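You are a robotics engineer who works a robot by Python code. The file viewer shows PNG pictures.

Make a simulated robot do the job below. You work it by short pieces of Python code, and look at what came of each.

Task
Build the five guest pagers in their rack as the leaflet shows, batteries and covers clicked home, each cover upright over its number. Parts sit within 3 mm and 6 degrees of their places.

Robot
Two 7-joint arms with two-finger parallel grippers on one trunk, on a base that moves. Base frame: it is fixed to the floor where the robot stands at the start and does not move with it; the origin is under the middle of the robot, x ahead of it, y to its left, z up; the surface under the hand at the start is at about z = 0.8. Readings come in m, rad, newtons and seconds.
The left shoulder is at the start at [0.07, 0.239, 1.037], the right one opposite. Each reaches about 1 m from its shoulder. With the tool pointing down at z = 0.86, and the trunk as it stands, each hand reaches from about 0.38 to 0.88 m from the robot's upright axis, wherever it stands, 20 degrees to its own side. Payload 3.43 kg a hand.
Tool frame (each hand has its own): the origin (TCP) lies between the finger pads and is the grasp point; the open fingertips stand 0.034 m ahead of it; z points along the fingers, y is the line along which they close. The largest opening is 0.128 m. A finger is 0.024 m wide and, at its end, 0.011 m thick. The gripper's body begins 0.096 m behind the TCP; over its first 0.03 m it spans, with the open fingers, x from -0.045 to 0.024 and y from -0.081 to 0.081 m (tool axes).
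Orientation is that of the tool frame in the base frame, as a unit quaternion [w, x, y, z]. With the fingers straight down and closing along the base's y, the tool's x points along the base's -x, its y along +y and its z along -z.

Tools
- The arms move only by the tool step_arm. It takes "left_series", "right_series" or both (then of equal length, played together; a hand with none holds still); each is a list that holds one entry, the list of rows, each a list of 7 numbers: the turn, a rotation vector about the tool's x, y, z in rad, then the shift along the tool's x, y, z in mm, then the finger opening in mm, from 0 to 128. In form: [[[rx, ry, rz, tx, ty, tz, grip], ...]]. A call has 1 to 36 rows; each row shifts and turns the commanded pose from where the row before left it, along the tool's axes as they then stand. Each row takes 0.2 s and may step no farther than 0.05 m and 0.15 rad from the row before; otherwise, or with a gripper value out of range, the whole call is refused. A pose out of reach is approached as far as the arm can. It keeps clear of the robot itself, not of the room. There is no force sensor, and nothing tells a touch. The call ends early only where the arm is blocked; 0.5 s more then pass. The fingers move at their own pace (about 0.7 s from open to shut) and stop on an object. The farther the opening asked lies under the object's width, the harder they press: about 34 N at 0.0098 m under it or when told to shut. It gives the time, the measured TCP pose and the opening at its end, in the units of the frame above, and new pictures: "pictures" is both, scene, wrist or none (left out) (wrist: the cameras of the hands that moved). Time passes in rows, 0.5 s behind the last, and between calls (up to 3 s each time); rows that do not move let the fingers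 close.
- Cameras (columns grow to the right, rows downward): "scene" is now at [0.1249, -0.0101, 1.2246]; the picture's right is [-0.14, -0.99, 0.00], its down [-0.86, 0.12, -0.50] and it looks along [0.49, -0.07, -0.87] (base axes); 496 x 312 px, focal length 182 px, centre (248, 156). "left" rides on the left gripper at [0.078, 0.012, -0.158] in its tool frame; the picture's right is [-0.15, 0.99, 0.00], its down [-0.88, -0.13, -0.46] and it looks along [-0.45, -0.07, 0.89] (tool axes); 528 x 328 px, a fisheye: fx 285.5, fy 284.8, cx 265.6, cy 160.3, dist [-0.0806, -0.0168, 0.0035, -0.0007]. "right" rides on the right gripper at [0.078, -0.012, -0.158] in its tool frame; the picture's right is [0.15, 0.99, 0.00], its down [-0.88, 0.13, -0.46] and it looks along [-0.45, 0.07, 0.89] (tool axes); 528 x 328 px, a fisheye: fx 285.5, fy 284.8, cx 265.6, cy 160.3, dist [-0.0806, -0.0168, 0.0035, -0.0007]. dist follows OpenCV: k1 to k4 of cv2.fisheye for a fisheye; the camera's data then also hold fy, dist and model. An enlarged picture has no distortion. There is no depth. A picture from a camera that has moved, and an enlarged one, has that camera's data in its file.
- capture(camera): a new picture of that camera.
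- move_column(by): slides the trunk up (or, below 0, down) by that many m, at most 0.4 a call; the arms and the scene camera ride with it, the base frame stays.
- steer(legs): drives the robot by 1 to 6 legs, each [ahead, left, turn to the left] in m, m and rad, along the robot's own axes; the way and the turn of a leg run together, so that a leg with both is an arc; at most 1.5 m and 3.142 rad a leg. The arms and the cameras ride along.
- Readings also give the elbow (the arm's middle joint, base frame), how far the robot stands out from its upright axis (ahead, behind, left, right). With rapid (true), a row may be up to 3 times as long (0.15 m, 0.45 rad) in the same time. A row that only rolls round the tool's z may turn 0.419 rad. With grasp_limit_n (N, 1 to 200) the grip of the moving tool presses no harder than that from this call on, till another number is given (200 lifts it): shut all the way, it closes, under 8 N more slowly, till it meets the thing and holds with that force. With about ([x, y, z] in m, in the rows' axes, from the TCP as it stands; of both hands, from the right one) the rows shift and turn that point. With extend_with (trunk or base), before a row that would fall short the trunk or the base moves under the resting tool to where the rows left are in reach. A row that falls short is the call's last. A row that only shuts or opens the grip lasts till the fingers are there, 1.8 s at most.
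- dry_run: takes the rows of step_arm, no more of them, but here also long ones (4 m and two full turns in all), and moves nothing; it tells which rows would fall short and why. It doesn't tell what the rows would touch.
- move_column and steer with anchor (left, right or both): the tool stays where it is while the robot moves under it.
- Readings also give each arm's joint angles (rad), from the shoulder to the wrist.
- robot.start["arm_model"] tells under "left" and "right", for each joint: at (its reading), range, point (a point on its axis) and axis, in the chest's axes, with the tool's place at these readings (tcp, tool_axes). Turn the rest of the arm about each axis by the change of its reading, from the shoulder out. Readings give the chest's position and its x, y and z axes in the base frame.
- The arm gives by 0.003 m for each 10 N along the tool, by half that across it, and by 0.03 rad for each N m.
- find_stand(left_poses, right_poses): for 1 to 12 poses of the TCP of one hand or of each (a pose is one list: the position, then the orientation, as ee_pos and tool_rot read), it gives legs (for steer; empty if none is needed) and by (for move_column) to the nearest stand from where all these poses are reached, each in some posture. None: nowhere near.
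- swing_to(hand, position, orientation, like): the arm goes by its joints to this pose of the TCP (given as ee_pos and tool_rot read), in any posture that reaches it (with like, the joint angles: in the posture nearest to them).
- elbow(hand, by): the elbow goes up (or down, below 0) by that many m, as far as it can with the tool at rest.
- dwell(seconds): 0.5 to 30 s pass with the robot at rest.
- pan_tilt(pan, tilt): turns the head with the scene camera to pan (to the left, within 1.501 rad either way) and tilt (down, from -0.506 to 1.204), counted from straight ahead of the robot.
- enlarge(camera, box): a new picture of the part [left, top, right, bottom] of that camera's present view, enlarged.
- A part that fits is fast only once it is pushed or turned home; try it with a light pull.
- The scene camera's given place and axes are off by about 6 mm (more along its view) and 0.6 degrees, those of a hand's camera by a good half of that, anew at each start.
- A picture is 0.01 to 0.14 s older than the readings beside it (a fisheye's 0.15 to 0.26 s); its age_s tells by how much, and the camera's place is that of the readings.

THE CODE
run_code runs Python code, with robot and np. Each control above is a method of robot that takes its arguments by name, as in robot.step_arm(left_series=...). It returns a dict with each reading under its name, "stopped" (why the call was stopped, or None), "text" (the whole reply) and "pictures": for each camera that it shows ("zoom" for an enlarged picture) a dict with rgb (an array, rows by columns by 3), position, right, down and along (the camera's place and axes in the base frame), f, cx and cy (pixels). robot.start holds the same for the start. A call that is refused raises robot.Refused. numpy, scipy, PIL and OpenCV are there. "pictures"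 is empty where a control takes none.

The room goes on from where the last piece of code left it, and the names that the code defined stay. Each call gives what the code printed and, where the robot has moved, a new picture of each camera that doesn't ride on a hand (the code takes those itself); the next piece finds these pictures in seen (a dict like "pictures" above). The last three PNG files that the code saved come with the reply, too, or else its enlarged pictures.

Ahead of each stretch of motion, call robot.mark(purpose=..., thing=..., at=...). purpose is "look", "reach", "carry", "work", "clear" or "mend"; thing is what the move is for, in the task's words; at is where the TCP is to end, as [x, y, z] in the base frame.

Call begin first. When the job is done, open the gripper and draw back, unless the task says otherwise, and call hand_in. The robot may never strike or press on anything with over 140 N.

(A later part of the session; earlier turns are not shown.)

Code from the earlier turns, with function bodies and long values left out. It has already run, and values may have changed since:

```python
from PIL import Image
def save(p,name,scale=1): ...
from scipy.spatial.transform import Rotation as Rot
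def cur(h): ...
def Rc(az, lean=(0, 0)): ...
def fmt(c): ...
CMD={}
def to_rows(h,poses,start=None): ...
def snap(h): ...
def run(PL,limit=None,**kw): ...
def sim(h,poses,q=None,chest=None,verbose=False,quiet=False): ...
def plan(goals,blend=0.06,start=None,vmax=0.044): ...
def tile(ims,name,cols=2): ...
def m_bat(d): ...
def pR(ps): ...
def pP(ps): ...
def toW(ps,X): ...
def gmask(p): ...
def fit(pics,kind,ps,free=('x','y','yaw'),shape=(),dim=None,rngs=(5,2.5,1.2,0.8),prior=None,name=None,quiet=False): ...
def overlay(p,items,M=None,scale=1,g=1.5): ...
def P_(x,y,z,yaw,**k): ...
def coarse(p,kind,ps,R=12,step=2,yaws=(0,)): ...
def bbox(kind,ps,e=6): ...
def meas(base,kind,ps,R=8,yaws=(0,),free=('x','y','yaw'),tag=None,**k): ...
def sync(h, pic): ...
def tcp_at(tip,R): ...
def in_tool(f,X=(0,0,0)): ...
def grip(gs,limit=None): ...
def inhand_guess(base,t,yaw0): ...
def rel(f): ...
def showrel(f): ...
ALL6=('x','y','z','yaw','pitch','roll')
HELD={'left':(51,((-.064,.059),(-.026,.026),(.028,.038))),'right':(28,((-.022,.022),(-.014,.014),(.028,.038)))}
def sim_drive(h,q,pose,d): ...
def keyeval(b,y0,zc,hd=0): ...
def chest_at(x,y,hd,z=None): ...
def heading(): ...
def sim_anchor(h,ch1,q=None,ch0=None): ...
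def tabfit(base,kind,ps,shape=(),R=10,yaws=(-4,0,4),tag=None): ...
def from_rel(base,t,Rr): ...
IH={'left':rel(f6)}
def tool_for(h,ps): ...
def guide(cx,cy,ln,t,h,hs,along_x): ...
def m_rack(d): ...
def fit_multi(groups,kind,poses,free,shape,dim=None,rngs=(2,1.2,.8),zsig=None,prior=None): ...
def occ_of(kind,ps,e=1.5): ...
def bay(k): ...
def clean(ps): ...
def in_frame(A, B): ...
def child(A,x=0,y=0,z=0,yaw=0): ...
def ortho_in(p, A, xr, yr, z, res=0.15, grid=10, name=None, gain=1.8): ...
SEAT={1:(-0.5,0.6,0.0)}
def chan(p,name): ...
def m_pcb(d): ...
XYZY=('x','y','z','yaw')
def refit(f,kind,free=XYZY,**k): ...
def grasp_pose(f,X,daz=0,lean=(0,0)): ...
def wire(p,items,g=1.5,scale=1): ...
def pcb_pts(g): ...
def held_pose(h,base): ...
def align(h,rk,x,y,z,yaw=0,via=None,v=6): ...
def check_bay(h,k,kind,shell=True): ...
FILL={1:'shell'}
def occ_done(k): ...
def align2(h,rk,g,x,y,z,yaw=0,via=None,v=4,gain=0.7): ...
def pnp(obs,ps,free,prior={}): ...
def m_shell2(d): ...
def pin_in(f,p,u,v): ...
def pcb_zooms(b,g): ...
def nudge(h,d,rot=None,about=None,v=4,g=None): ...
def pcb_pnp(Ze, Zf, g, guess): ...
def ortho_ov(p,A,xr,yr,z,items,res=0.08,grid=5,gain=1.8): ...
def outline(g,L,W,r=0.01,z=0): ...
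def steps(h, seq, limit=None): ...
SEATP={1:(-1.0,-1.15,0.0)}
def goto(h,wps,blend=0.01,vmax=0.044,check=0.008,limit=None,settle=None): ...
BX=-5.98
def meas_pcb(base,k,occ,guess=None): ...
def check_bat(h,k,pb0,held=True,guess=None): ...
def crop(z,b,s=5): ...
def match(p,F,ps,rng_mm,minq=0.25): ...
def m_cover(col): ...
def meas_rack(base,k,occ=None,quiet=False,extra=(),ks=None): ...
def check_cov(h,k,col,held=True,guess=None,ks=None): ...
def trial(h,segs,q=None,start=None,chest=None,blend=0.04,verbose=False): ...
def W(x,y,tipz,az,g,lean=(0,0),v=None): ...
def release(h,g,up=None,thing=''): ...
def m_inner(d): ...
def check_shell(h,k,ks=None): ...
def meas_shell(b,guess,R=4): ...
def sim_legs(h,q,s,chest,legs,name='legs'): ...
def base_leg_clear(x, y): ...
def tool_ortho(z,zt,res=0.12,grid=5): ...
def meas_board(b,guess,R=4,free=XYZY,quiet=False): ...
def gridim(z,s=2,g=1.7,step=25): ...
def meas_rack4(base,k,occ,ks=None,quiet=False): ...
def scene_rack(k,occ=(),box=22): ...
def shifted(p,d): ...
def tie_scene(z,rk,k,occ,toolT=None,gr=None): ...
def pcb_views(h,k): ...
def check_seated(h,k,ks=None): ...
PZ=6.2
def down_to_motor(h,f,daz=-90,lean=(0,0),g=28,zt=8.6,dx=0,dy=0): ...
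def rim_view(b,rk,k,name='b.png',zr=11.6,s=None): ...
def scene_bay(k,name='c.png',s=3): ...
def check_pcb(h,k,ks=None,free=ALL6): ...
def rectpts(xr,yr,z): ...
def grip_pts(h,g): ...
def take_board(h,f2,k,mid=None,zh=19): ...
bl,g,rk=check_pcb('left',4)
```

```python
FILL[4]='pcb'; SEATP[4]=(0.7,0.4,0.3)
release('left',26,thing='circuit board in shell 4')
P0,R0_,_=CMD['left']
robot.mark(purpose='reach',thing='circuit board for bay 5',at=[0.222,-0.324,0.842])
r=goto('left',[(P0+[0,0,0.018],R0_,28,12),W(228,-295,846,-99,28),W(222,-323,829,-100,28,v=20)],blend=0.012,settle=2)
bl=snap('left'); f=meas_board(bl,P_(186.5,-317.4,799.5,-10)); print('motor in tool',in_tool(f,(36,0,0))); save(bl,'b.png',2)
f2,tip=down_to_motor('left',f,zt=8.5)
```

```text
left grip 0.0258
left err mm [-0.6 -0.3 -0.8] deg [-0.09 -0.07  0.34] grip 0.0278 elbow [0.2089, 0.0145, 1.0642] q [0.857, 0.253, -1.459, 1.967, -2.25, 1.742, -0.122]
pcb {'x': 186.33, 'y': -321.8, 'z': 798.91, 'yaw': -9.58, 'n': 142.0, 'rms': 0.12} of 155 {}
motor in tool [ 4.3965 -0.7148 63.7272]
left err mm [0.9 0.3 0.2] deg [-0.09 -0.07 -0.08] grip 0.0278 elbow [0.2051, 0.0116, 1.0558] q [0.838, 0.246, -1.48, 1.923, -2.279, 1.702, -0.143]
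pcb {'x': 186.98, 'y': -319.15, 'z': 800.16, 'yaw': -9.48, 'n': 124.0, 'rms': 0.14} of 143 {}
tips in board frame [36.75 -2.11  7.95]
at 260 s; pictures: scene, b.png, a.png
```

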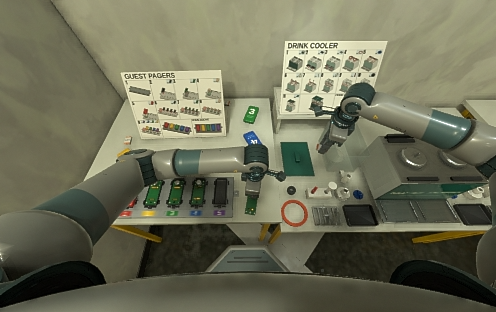

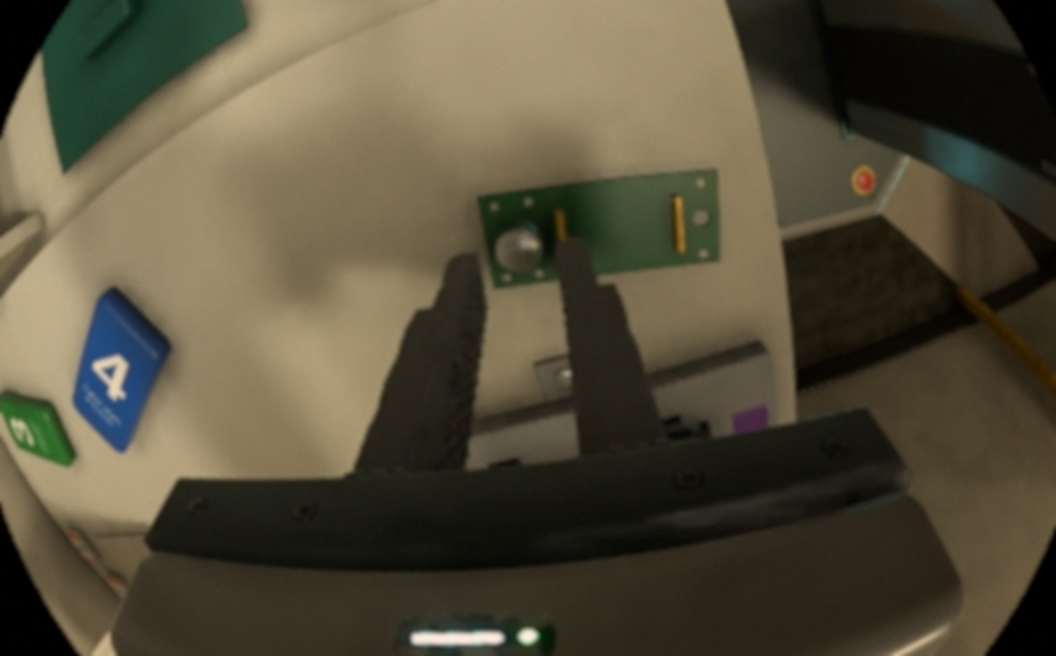

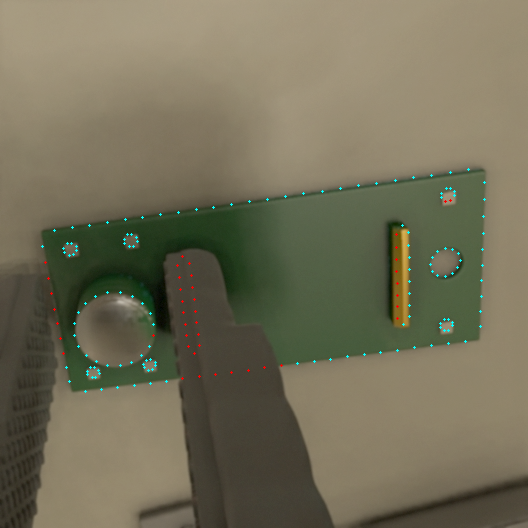

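```python
bl,g,rk=take_board('left',f2,5); rim_view(bl,rk,5)
```

```text
left grip 0.0165
pcb {'x': 188.28, 'y': -319.11, 'z': 799.37, 'yaw': -9.89, 'n': 102.0, 'rms': 0.12} of 116 {}
  in tool [-2.21 35.75 42.36] ypr [89.78 -0.01 -0.02]
left err mm [-0.9 -1.1 -2. ] deg [-0.02 -0.01 -0.22] grip 0.0164 elbow [0.1888, 0.1383, 1.1051] q [0.913, 0.555, -1.428, 2.075, -2.164, 1.642, -0.105]
board in bay 5 [-1.36  0.18 18.44] [-0.26 -0.02 -0.26] n 97 rms 0.12 | rack [223.3, -193.6, 814.1, -0.1] n 121 rms 0.14
  in tool [-2.33 35.73 41.97] ypr [89.57 -0.05 -0.39]
at 263 s; pictures: scene, a.png, b.png
```

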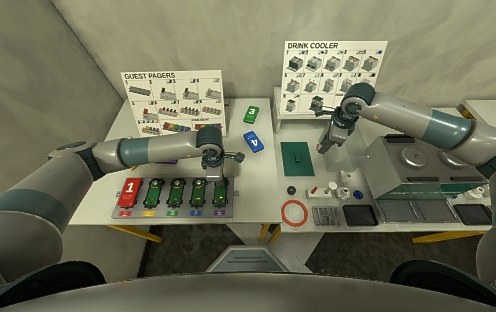

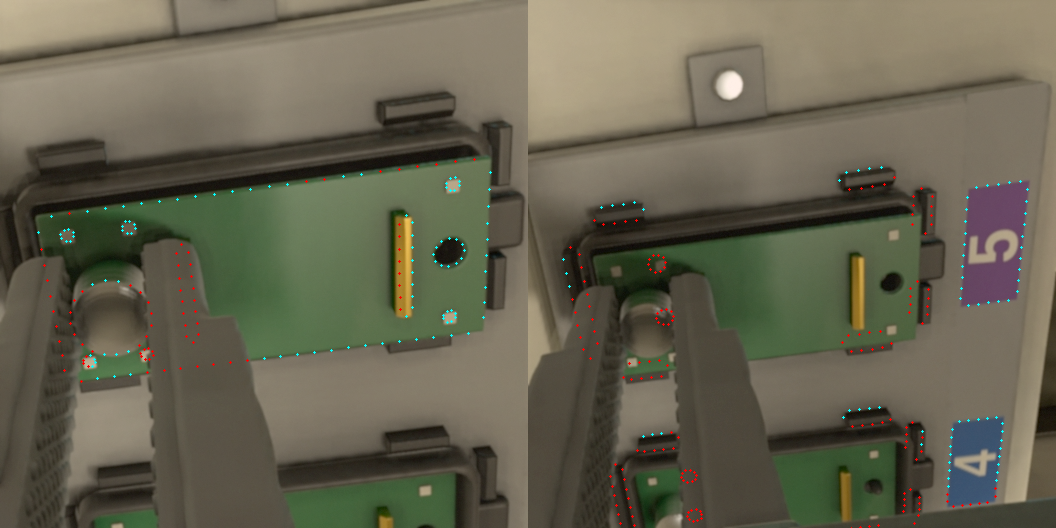

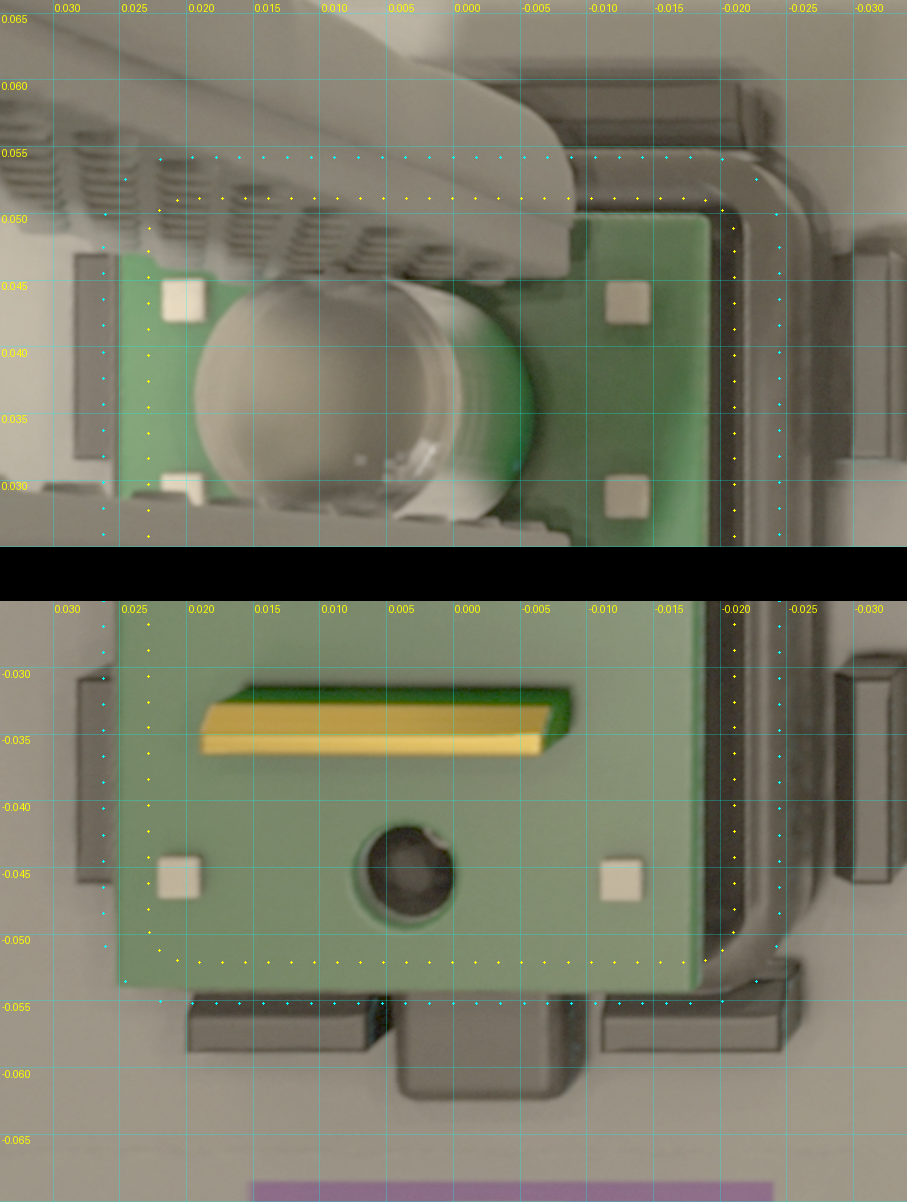

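```python
SEAT[5]=(0.15,0.5,0.0); IH['left']=rel(g)
r=steps('left',[((1.2,1.3,-4.4),(0,0,0.25),2),((0,0,0),None,3)])
bl,g,rk=check_pcb('left',5); rim_view(bl,rk,5)
```

```text
left err mm [ 0.3 -2.7 -0.4] deg [ 0.06  0.07 -0.15] grip 0.0164 elbow [0.189, 0.1356, 1.1051] q [0.909, 0.555, -1.431, 2.066, -2.169, 1.635, -0.11]
board in bay 5 [-0.02  0.02 15.05] [-0.3   0.02  0.22] n 101 rms 0.16 | rack [223.6, -194.5, 814.6, 0.1] n 116 rms 0.14
  in tool [-2.34 35.68 41.7 ] ypr [89.51 -0.04  0.12]
at 264 s; pictures: scene, a.png, b.png
```

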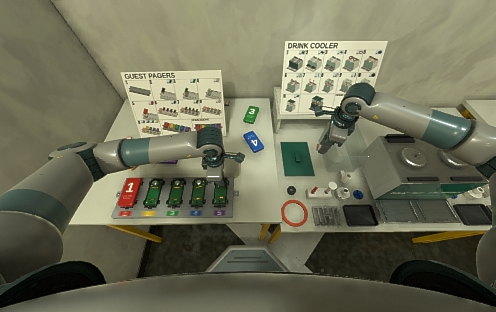

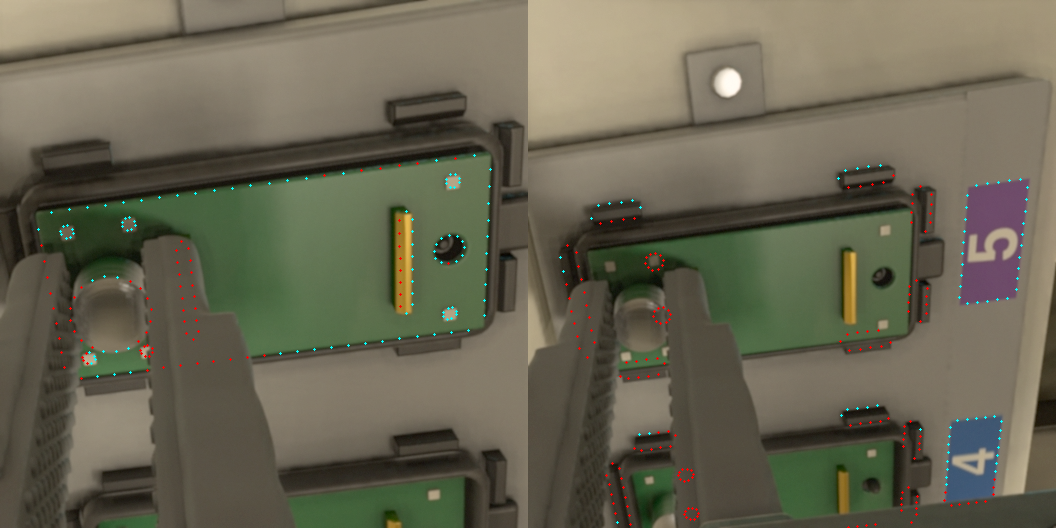

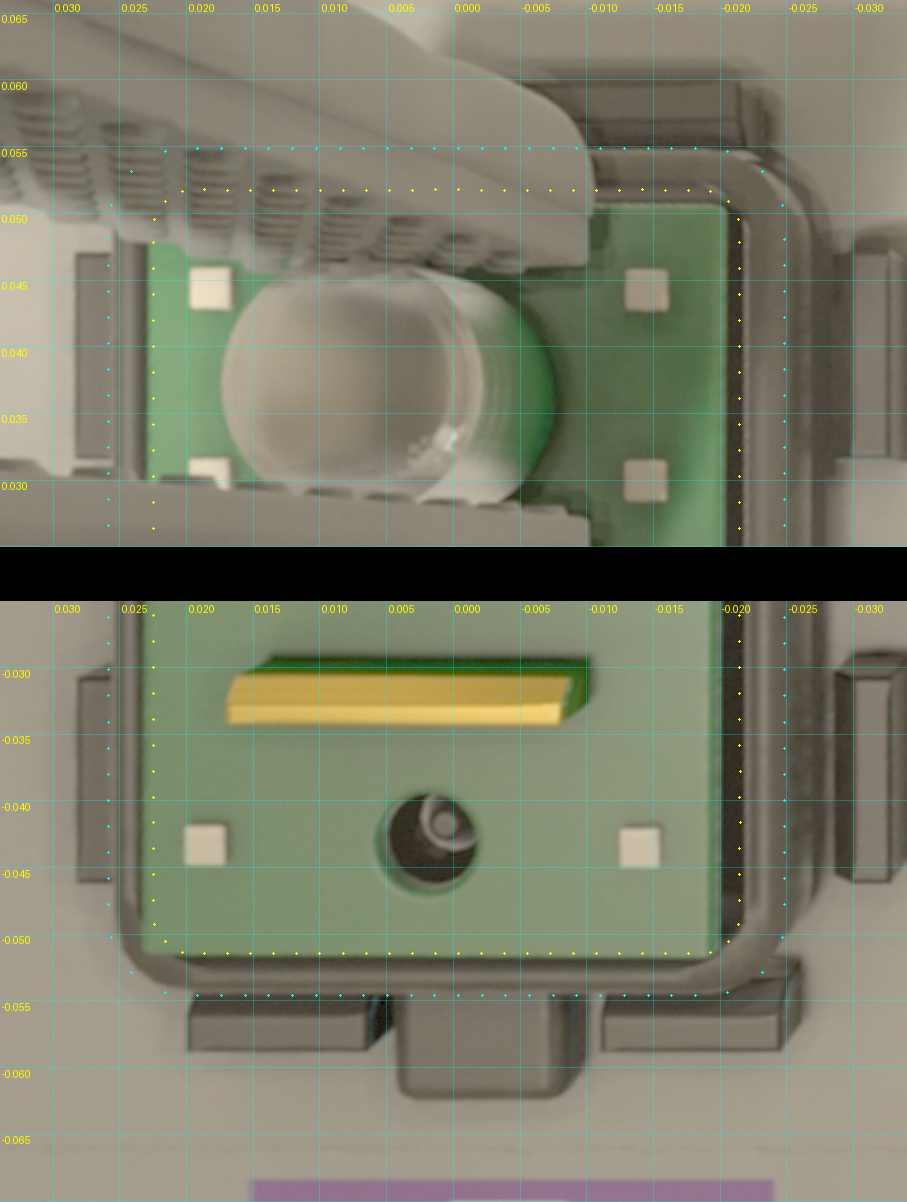

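```python
IH['left']=rel(g)
r=steps('left',[((-0.25,0.6,-1.6),(0,0,0.15),1),((0,0,-6.4),None,3),((0,0,0),None,2)])
bl,g,rk=check_pcb('left',5); rim_view(bl,rk,5)
```

```text
left err mm [ 0.8 -2.9 -1.1] deg [0.22 0.23 0.03] grip 0.0164 elbow [0.1866, 0.1348, 1.0999] q [0.897, 0.553, -1.436, 2.051, -2.183, 1.623, -0.11]
board in bay 5 [0.02 0.02 6.59] [0.3  0.42 0.14] n 114 rms 0.09 | rack [224.0, -193.5, 814.7, 0.0] n 107 rms 0.12
  in tool [-2.54 35.71 41.95] ypr [89.63  0.27 -0.07]
at 266 s; pictures: scene, a.png, b.png
```

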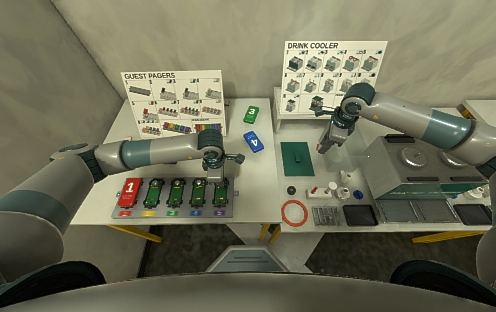

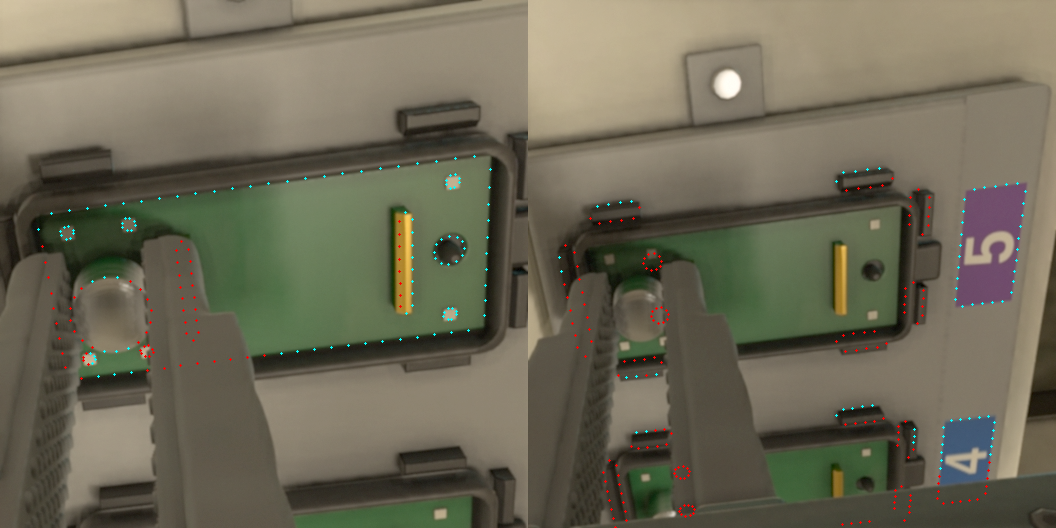

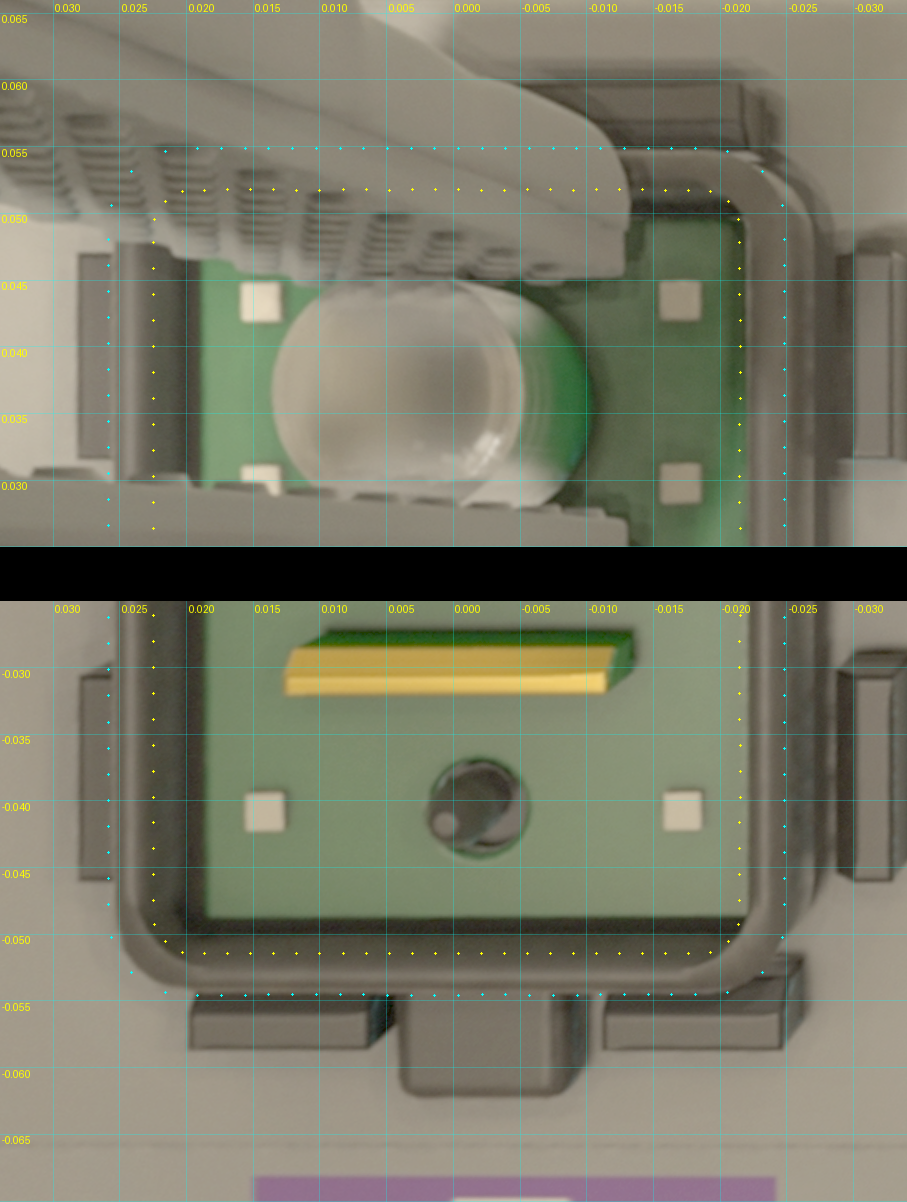

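```python
FILL[5]='pcb'; SEATP[5]=(0.0,0.0,0.2)
print(IH.keys())
br=snap('right'); g0=from_rel(br,np.array([-0.00055,-0.00046,0.0382]),Rot.from_euler('x',180,degrees=True)*Rot.from_euler('ZYX',[180,0,-5.6],degrees=True)) if 'right' not in IH else held_pose('right',br)
hB=meas(br,'bat',g0,R=2,free=XYZY); showrel(hB); hB6=refit(hB,'bat',free=ALL6); showrel(hB6); tile([hB6['img'],Image.fromarray(br['rgb'])],'a.png')
```

```text
dict_keys(['left'])
bat {'x': 367.73, 'y': -604.6, 'z': 909.94, 'yaw': -111.13, 'pitch': 1.67, 'roll': -0.84, 'n': 50.0, 'rms': 0.05} of 51 {}
  in tool [-0.41 -0.99 38.03] ypr [178.82  -0.1   -5.56]
bat {'x': 368.44, 'y': -604.85, 'z': 909.9, 'yaw': -109.97, 'pitch': 1.83, 'roll': 1.97, 'n': 51.0, 'rms': 0.01} of 51 {}
  in tool [-0.41 -0.25 38.12] ypr [179.96   0.16  -2.78]
at 266 s; pictures: a.png
```

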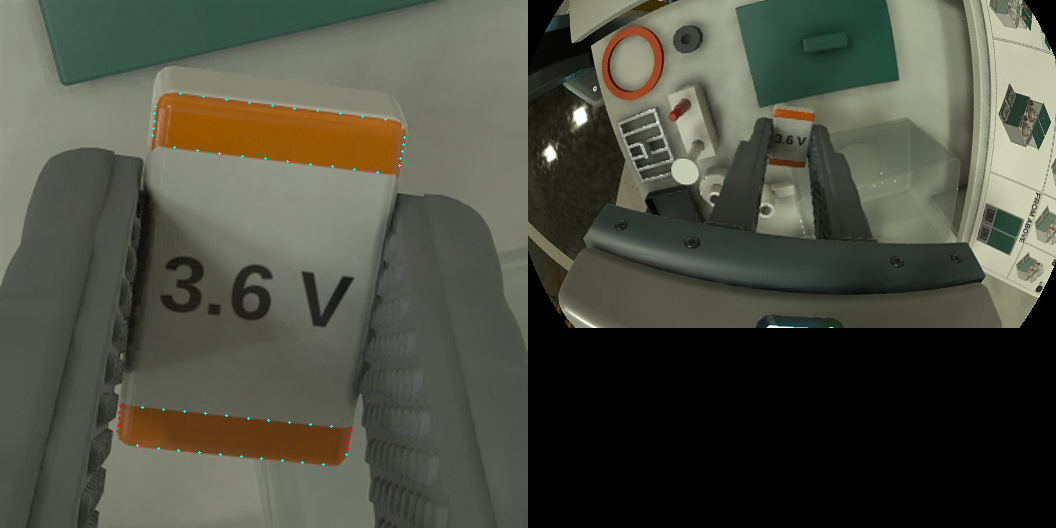

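```python
def flip(f): 
    R=pR(f)*Rot.from_euler('z',180,degrees=True); y,p_,r_=R.as_euler('ZYX',degrees=True); return dict(f,yaw=y,pitch=p_,roll=r_)
hB=flip(hB6); IH['right']=rel(hB); showrel(hB)
release('left',26,thing='circuit board in shell 5')
sync('right',hB['pic']); PL0,RL0,_=CMD['left']; PR0,RR0,_=CMD['right']
def batpose(k,z): s=SEATP[k]; return child(child(bay(k),s[0],s[1],PZ,s[2]),BX,0,z)
Pa,Ra=tool_for('right',batpose(5,18))
goals={'left':[(PL0+[0,0,0.022],RL0,28,14),W(330,0,872,-45,34),W(470,255,862,4,40),W(496,283,834,6,40,v=22)],
       'right':[(PR0+[-0.03,0.08,0.0],Rc(55),0),(Pa+[0.015,-0.06,0.028],Ra,0),(Pa,Ra,0,14)]}
PL=plan(goals,0.03)
for h in PL: sim(h,PL[h]); PL[h]+=[PL[h][-1]]*3
print('hand gap',min(np.linalg.norm(a[0]-b_[0]) for a,b_ in zip(PL['left'],PL['right'])))
d=robot.dry_run(left_series=[to_rows('left',PL['left'])],right_series=[to_rows('right',PL['right'])]); print(d['text'][:500])
```

```text
in tool [-0.41 -0.25 38.12] ypr [-0.04 -0.16  2.78]
left grip 0.0255
left 18 rows; min {'back': 229, 'left': 81, 'leafA': 104, 'leafG': 23, 'table': 182} err 0.0000 limit 0.36 end q [ 1.02  0.8  -1.07  0.77 -1.9   1.37  0.02] sw 77 elbow [0.17  0.224 1.182]
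right 18 rows; min {'back': 407, 'left': 569, 'leafA': 348, 'leafG': 270, 'table': 191} err 0.0001 limit 0.36 end q [ 1.07  0.02 -1.66  1.78 -2.07  1.63  1.77] sw 73 elbow [ 0.258 -0.517  1.125]
hand gap 0.3676547072197762
every row is in reach
at 266 s; pictures: scene
```

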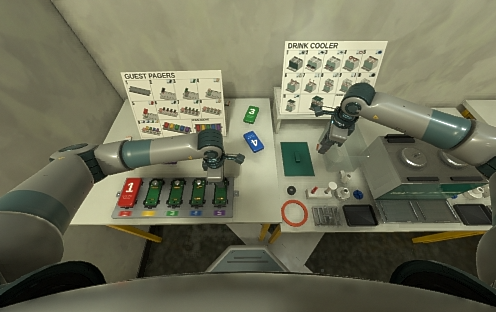

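```python
robot.mark(purpose='carry',thing='battery to bay 5 (right hand); left hand reaches for the next battery',at=[float(v) for v in tool_for('right',batpose(5,1.5))[0]])
r=run(PL)
br,hb,pb=check_bat('right',5,child(bay(5),0,0,PZ,0.2)); 
bl=snap('left'); bt=meas(bl,'bat',P_(496.6,282.2,799.5,5.8),R=5,free=XYZY); print(in_tool(bt)); bt['img'].save('b.png')
```

```text
left err mm [ 0.7 -0.9 -1. ] deg [-0.12  0.11 -0.38] grip 0.0404 elbow [0.1715, 0.2241, 1.1831] q [1.016, 0.792, -1.045, 0.777, -1.916, 1.375, 0.021]
right err mm [-0.7  2.  -1.3] deg [ 0.15 -0.16  0.  ] grip 0.0272 elbow [0.2396, -0.52, 1.0995] q [0.981, 0.024, -1.581, 1.787, -2.15, 1.714, 1.726]
battery on board [ 0.47  1.76 17.16] [ 0.28 -0.19  0.11] n 51 117 rms 0.04 0.10
  in tool [-0.36 -0.21 38.02] ypr [-0.05 -0.16  2.78]
bat {'x': 495.09, 'y': 282.27, 'z': 800.1, 'yaw': 5.85, 'n': 60.0, 'rms': 0.02} of 60 {}
[-1.3961 -0.4156 66.5261]
at 272 s; pictures: scene, a.png, b.png
```

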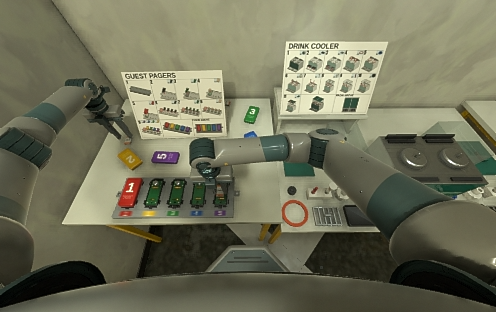

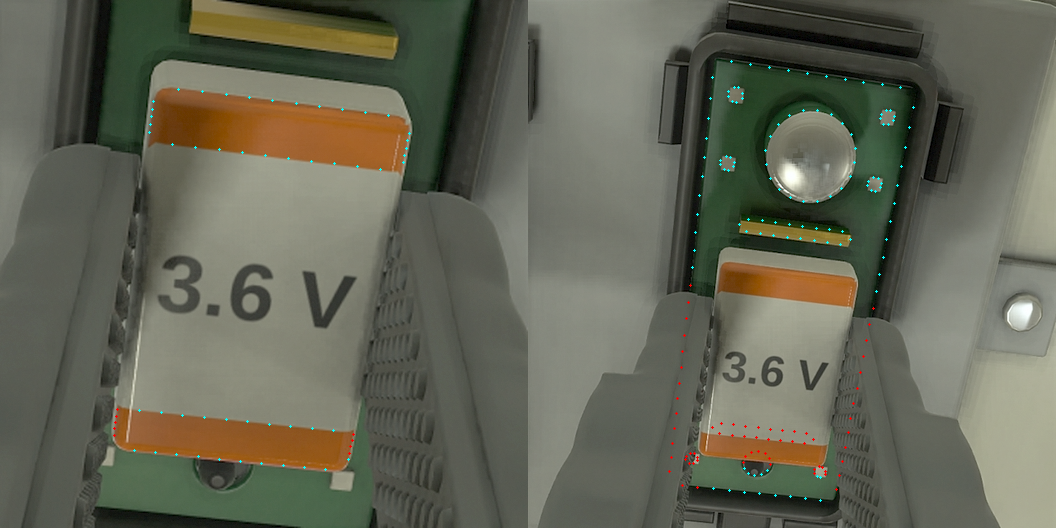

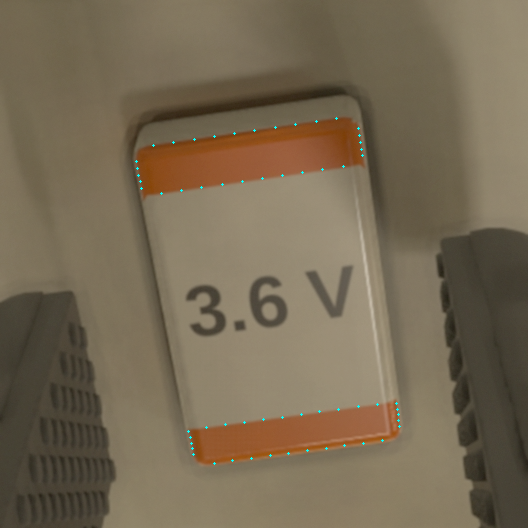

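```python
IH['right']=rel(hb); sync('right',hb['pic']); sync('left',bt['pic'])
t,a=in_frame(pb,hb); d=pR(pb).apply(np.array([-(t[0]-BX),-t[1]+0.8,8.6-t[2]]))/1000
PR0,RR0,_=CMD['right']; RR1=Rot.from_euler('z',-a[0],degrees=True)*RR0
Pg,Rg=grasp_pose(bt,(0,0,5.3))
PL=plan({'left':[(Pg,Rg,38,10)],'right':[(PR0+d,RR1,0)]})
for h in PL: PL[h]+=[PL[h][-1]]*3
r=run(PL)
br,hb,pb=check_bat('right',5,pb)
bl=snap('left'); bt=meas(bl,'bat',clean(bt),R=3,free=XYZY); print(in_tool(bt)); bt['img'].save('b.png')
```

```text
left err mm [ 0.4 -0.8 -0.9] deg [-0.21 -0.36  0.46] grip 0.038 elbow [0.1669, 0.2159, 1.1725] q [0.988, 0.77, -1.045, 0.731, -1.915, 1.323, 0.009]
right err mm [ 1.6 -0.3 -1.1] deg [-0.19  0.02 -0.22] grip 0.0272 elbow [0.2387, -0.5213, 1.0902] q [0.97, 0.03, -1.59, 1.777, -2.162, 1.702, 1.726]
battery on board [ 0.46 -0.92  9.1 ] [-0.25 -0.18 -0.04] n 51 129 rms 0.04 0.10
  in tool [-0.32 -0.19 37.86] ypr [-0.02 -0.16  2.78]
bat {'x': 495.72, 'y': 282.7, 'z': 798.14, 'yaw': 5.93, 'n': 60.0, 'rms': 0.03} of 60 {}
[ 1.1197 -1.6283 40.9018]
at 273 s; pictures: scene, a.png, b.png
```

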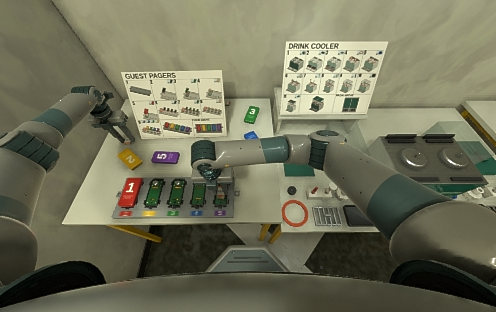

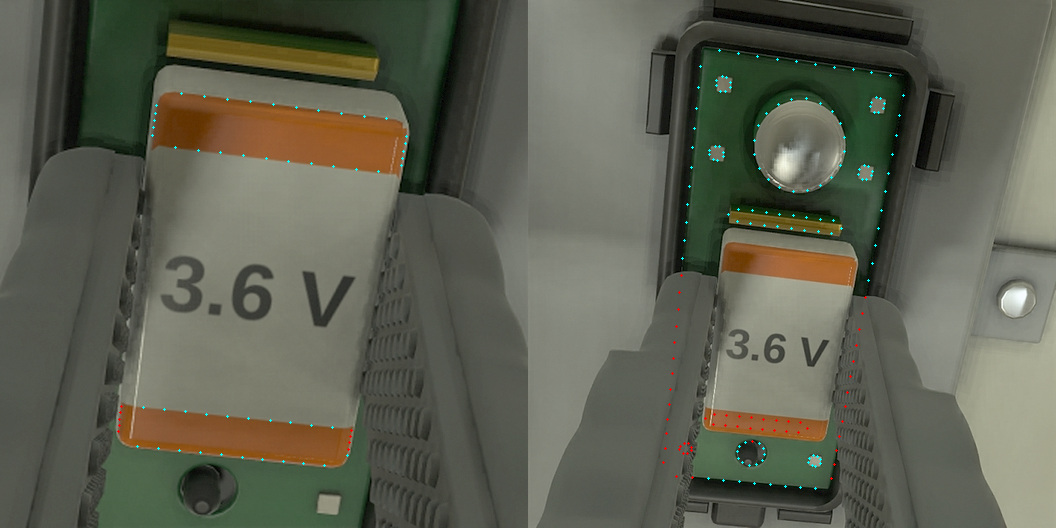

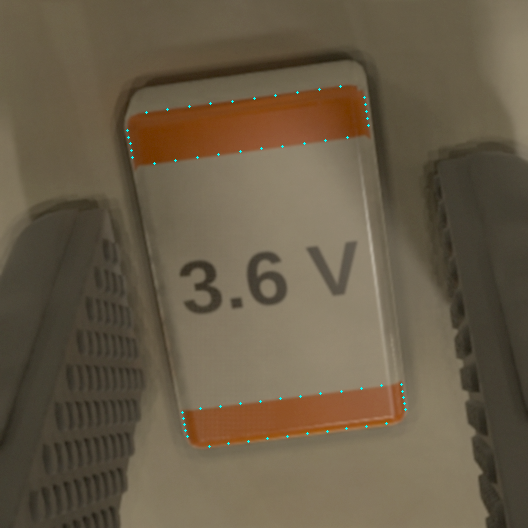

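```python
def steps2(seqs,limit=None):
    PL={}
    for h,seq in seqs.items():
        P,R,g=CMD[h]; poses=[]
        for s in seq:
            d,rot,n=s[:3]; g1=s[3] if len(s)>3 else g; d=np.array(d,float)/1000; c=P+R.apply([0,0,0.032])
            for k in range(1,n+1):
                dR=Rot.from_rotvec(np.radians(rot if rot is not None else (0,0,0))*k/n); poses.append((c+dR.apply(P-c)+d*k/n,dR*R,g1))
            P,R,g=poses[-1]
        PL[h]=poses
    n=max(len(v) for v in PL.values())
    for h in PL: PL[h]+=[PL[h][-1]]*(n-len(PL[h]))
    return run(PL,limit)
IH['right']=rel(hb)
r=steps2({'right':[((-0.45,0.8,-1.6),(0,0,0.2),1),((0,0,-4.2),None,3),((0,0,0),None,2)],'left':[((0,1.0,-1.8),None,2),((0,0,0),None,4,0)]},limit=20)
br,hb,pb=check_bat('right',5,pb)
bl=snap('left'); hL=meas(bl,'bat',clean(bt),R=2,free=XYZY); showrel(hL); hL['img'].save('b.png')
```

```text
right err mm [ 1.4  0.1 -0.3] deg [-0.2   0.14  0.15] grip 0.0272 elbow [0.237, -0.5198, 1.0932] q [0.967, 0.028, -1.595, 1.765, -2.168, 1.691, 1.71]
left err mm [ 0.  -1.1  1.4] deg [-0.   -0.    0.34] grip 0.0271 elbow [0.1732, 0.211, 1.1711] q [0.993, 0.759, -1.049, 0.707, -1.916, 1.321, -0.005]
battery on board [-0.29  0.45  3.97] [ 0.18 -0.04 -0.01] n 51 117 rms 0.04 0.08
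  in tool [-0.3  -0.19 37.82] ypr [-0.06 -0.16  2.78]
bat {'x': 495.58, 'y': 282.63, 'z': 799.65, 'yaw': 6.57, 'n': 51.0, 'rms': 0.02} of 51 {}
  in tool [ 0.76 -0.17 39.33] ypr [ 0.38  0.02 -0.  ]
at 274 s; pictures: scene, a.png, b.png
```

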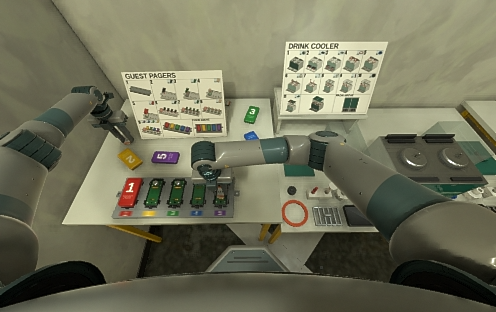

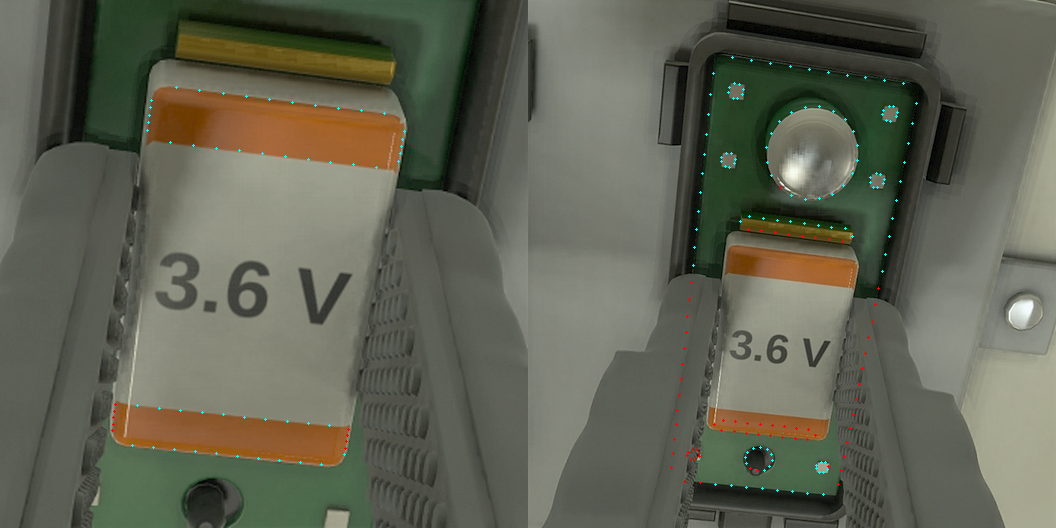

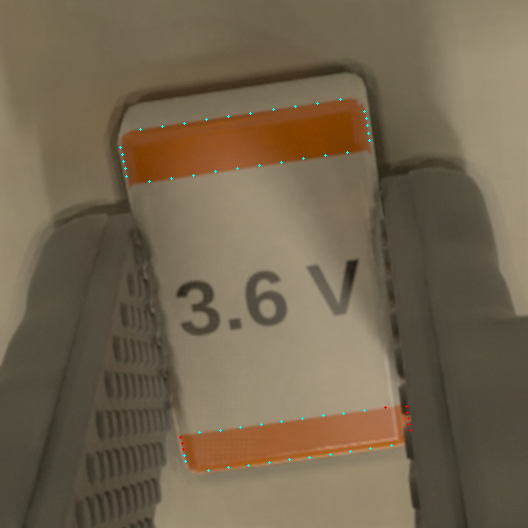

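```python
IH['left']=rel(hL); HELD['left']=(28,((-.022,.023),(-.014,.014),(.029,.04)))
grip({'right':36}); HELD['right']=(0,None)
br,hb,pb=check_bat('right',5,pb,held=False,guess=child(pb,BX,0.3,1.3))
```

```text
right grip 0.0358
battery on board [-0.34 -0.06  1.3 ] [-0.57  0.    0.  ] n 60 136 rms 0.06 0.06
  in tool [-0.34 -0.49 40.55] ypr [-0.56 -0.07  2.72]
at 275 s; pictures: scene, a.png
```

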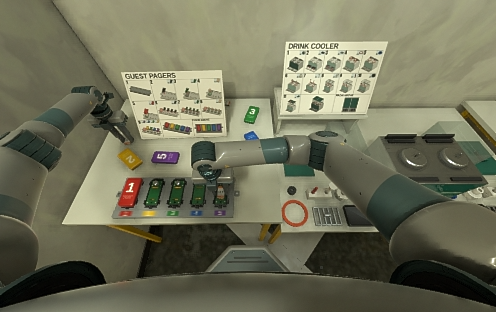

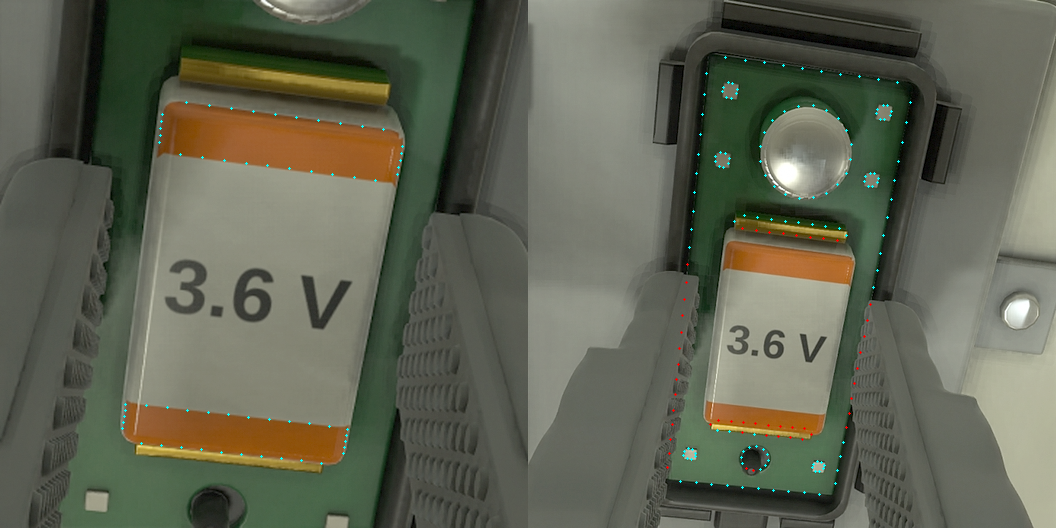

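```python
sync('right',hb['pic']); sync('left',hL['pic']); PL0,RL0,_=CMD['left']
Pp,Rp=grasp_pose(hb,(0,0,14.5))
Pa,Ra=tool_for('left',batpose(2,18))
goalsL={'left':[(PL0+[-0.006,0.004,0.045],RL0,0,16),W(420,225,868,4,0),(Pa+[0.03,0.015,0.018],Ra,0),(Pa,Ra,0,14)]}
PL=plan(goalsL,0.025); sim('left',PL['left']); PL['left']+=[PL['left'][-1]]*3
PR=plan({'right':[(Pp,Rp,36,5)]})['right']; print(len(PR)); PR+=[(Pp,Rp,3)]*(len(PL['left'])-len(PR)); PL['right']=PR
robot.mark(purpose='carry',thing='battery to bay 2 (left hand); right hand shuts over battery 5',at=[float(v) for v in tool_for('left',batpose(2,1.5))[0]])
r=run(PL,limit=20)
robot.mark(purpose='work',thing='press battery 5 home',at=[float(v) for v in Pp-[0,0,0.0045]])
z0=cur('right')[0][2]
r=steps('right',[((0,0,-15.3),None,5),((0,0,0),None,2)]); print('moved',(cur('right')[0][2]-z0)*1000)
br=snap('right'); save(br,'b.png',2)
```

```text
left 15 rows; min {'back': 232, 'left': 32, 'leafA': 99, 'leafG': 28, 'table': 166} err 0.0000 limit 0.33 end q [ 0.48  1.17 -0.96  2.19 -2.12  1.45  0.93] sw 88 elbow [-0.004  0.326  1.174]
3
left err mm [ 0.1  2.2 -0.8] deg [-0.35  0.25  0.15] grip 0.0271 elbow [0.0039, 0.328, 1.1948] q [0.595, 1.201, -1.103, 2.182, -2.098, 1.381, 0.949]
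right err mm [ 0.7  0.5 -1.2] deg [-0.11  0.   -0.24] grip 0.0047 elbow [0.2346, -0.5319, 1.0945] q [0.963, 0.056, -1.574, 1.806, -2.175, 1.67, 1.724]
right err mm [ 0.9  1.2 12.2] deg [-0.23 -0.11 -0.13] grip 0.0047 elbow [0.2354, -0.5295, 1.0934] q [0.962, 0.051, -1.576, 1.791, -2.176, 1.667, 1.714]
moved -1.9000000000000128
at 281 s; pictures: scene, b.png
```

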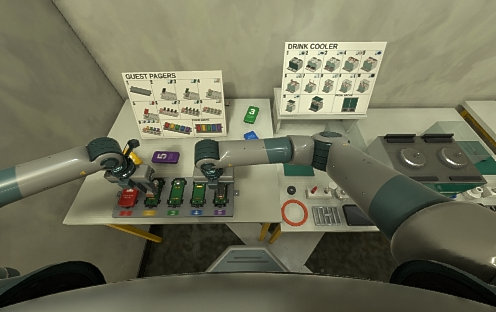

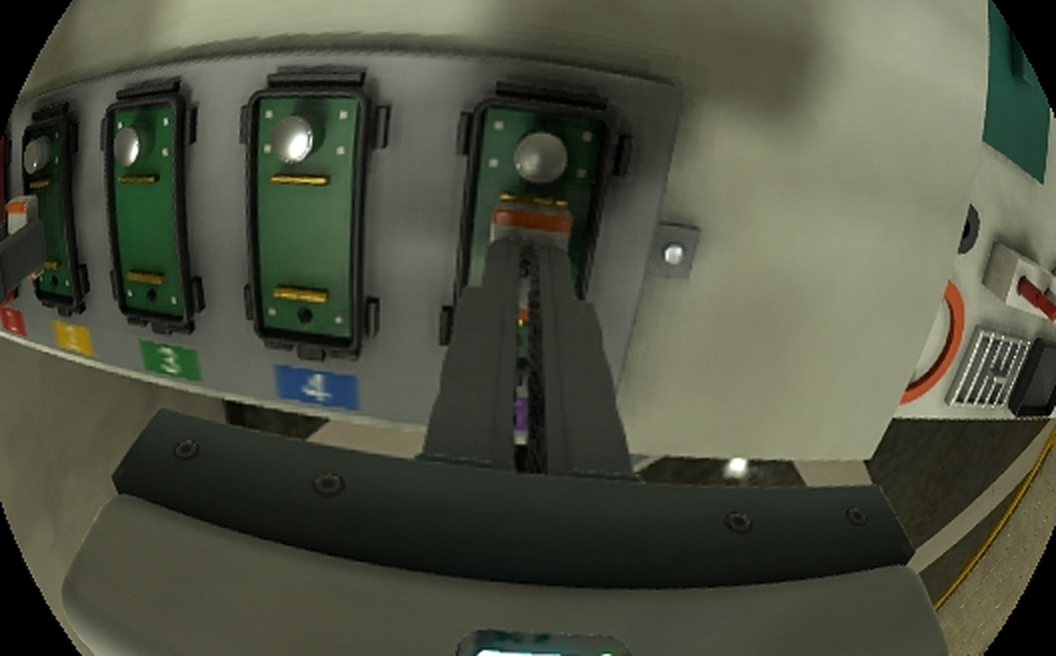

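```python
robot.mark(purpose='clear',thing='battery 5',at=[float(v) for v in CMD['right'][0]+[0,0,0.05]])
r=steps('right',[((0,0,16),None,2),((0,0,34),None,2,42),((0,0,0),None,2,42)])
br,hb5,pb5=check_bat('right',5,pb,held=False,guess=clean(hb)); tile([hb5['img'],pb5['img']],'b.png'); FILL[5]='bat'
bl,hb,pb=check_bat('left',2,child(bay(2),0,0.4,PZ,0))
```

```text
right err mm [ 1.1  1.7 -0.5] deg [-0.23  0.   -0.36] grip 0.0415 elbow [0.2471, -0.5304, 1.1092] q [1.014, 0.049, -1.546, 1.859, -2.112, 1.719, 1.765]
battery on board [-0.5   0.03  1.37] [-0.55  0.    0.  ] n 60 155 rms 0.06 0.07
  in tool [ 0.5  -2.06 82.27] ypr [-0.02  0.02  0.32]
battery on board [ 0.39  1.73 18.26] [-0.1   0.2  -0.32] n 50 101 rms 0.04 0.12
  in tool [ 0.87 -0.2  39.07] ypr [ 0.16  0.02 -0.  ]
at 282 s; pictures: scene, b.png, a.png
```

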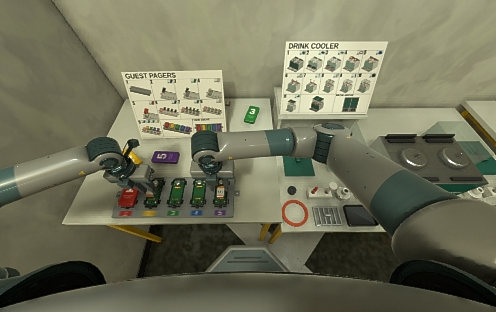

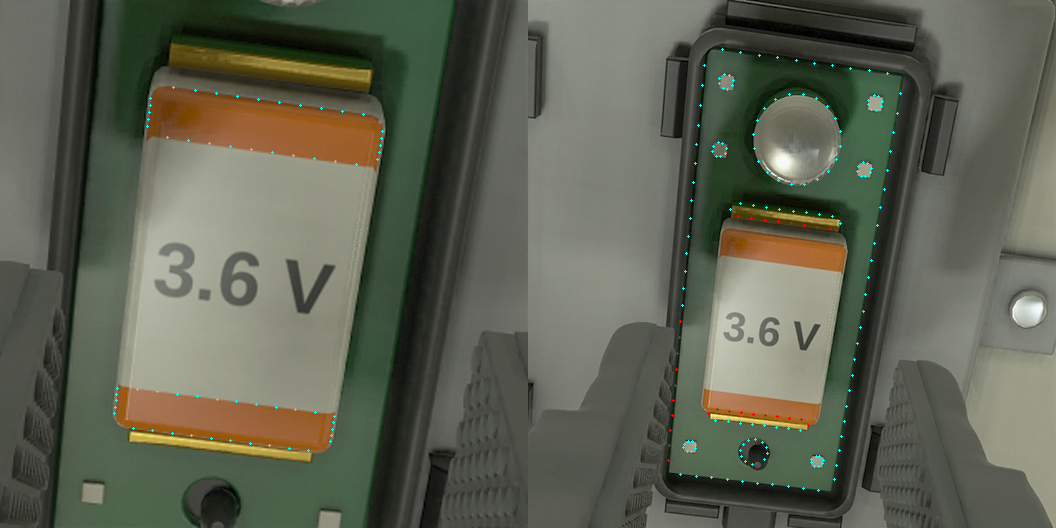

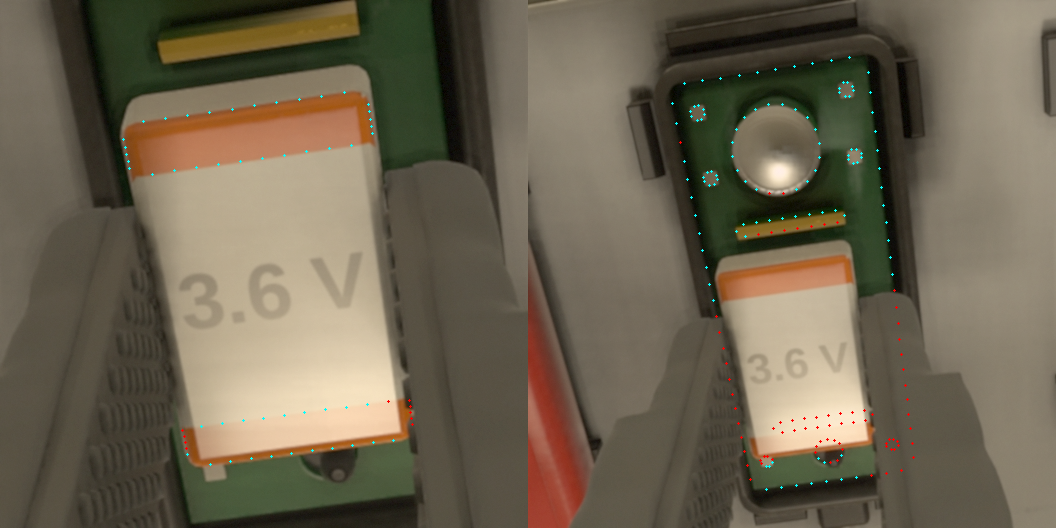

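```python
IH['left']=rel(hb)
robot.mark(purpose='carry',thing='battery to bay 2',at=[float(v) for v in tool_for('left',batpose(2,1.5))[0]])
r=steps('left',[((-0.4,-0.7,-9.5),None,3),((0,0,0),None,3)])
bl,hb,pb=check_bat('left',2,pb)
```

```text
left err mm [ 1.4  0.9 -1.8] deg [ 0.11 -0.1   0.15] grip 0.0271 elbow [0.0013, 0.3249, 1.1848] q [0.581, 1.189, -1.112, 2.175, -2.129, 1.374, 0.958]
battery on board [0.3  0.49 8.08] [ 0.05 -0.15  0.14] n 50 115 rms 0.04 0.12
  in tool [ 0.88 -0.19 39.06] ypr [ 0.2   0.02 -0.  ]
at 284 s; pictures: scene, a.png
```

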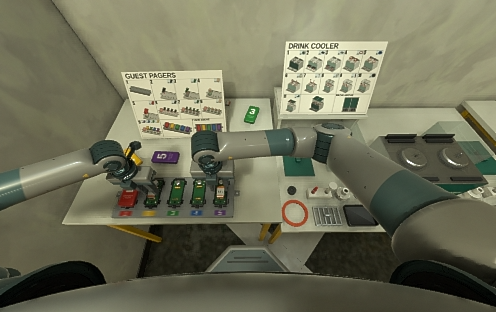

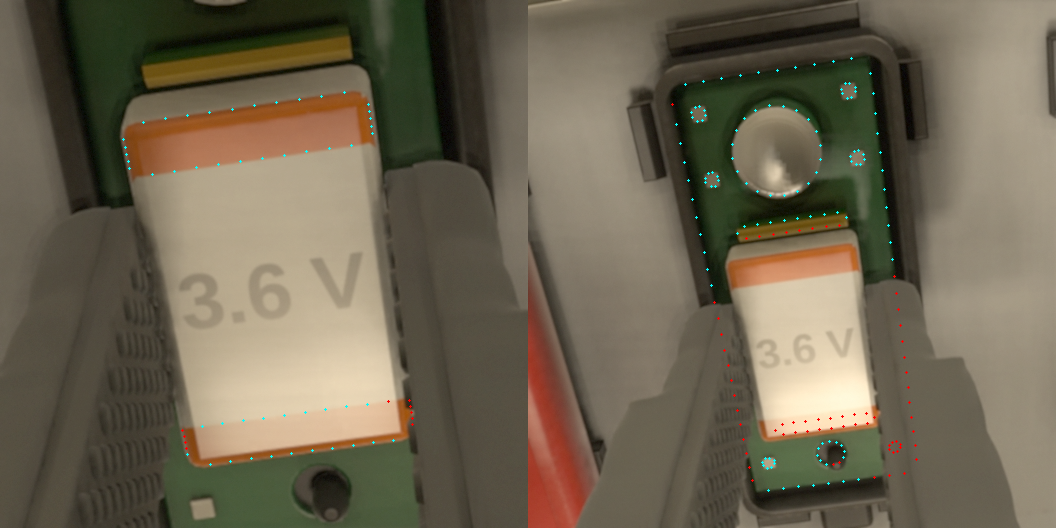

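```python
r=steps('left',[((-0.3,-0.3,-5.6),None,3),((0,0,0),None,1),((0,0,0),None,2,36)]); HELD['left']=(0,None)
bl,hb,pb=check_bat('left',2,pb,held=False,guess=child(pb,BX,0.2,1.3))
```

```text
left err mm [-0.2  0.2 -0.1] deg [0.11 0.02 0.15] grip 0.0364 elbow [0.0018, 0.3255, 1.184] q [0.574, 1.183, -1.114, 2.164, -2.136, 1.367, 0.956]
battery on board [-0.33  1.88  0.93] [0.3 0.  0. ] n 59 138 rms 0.04 0.12
  in tool [ 1.24 -2.36 41.07] ypr [ 0.39  0.07 -0.09]
at 285 s; pictures: scene, a.png
```

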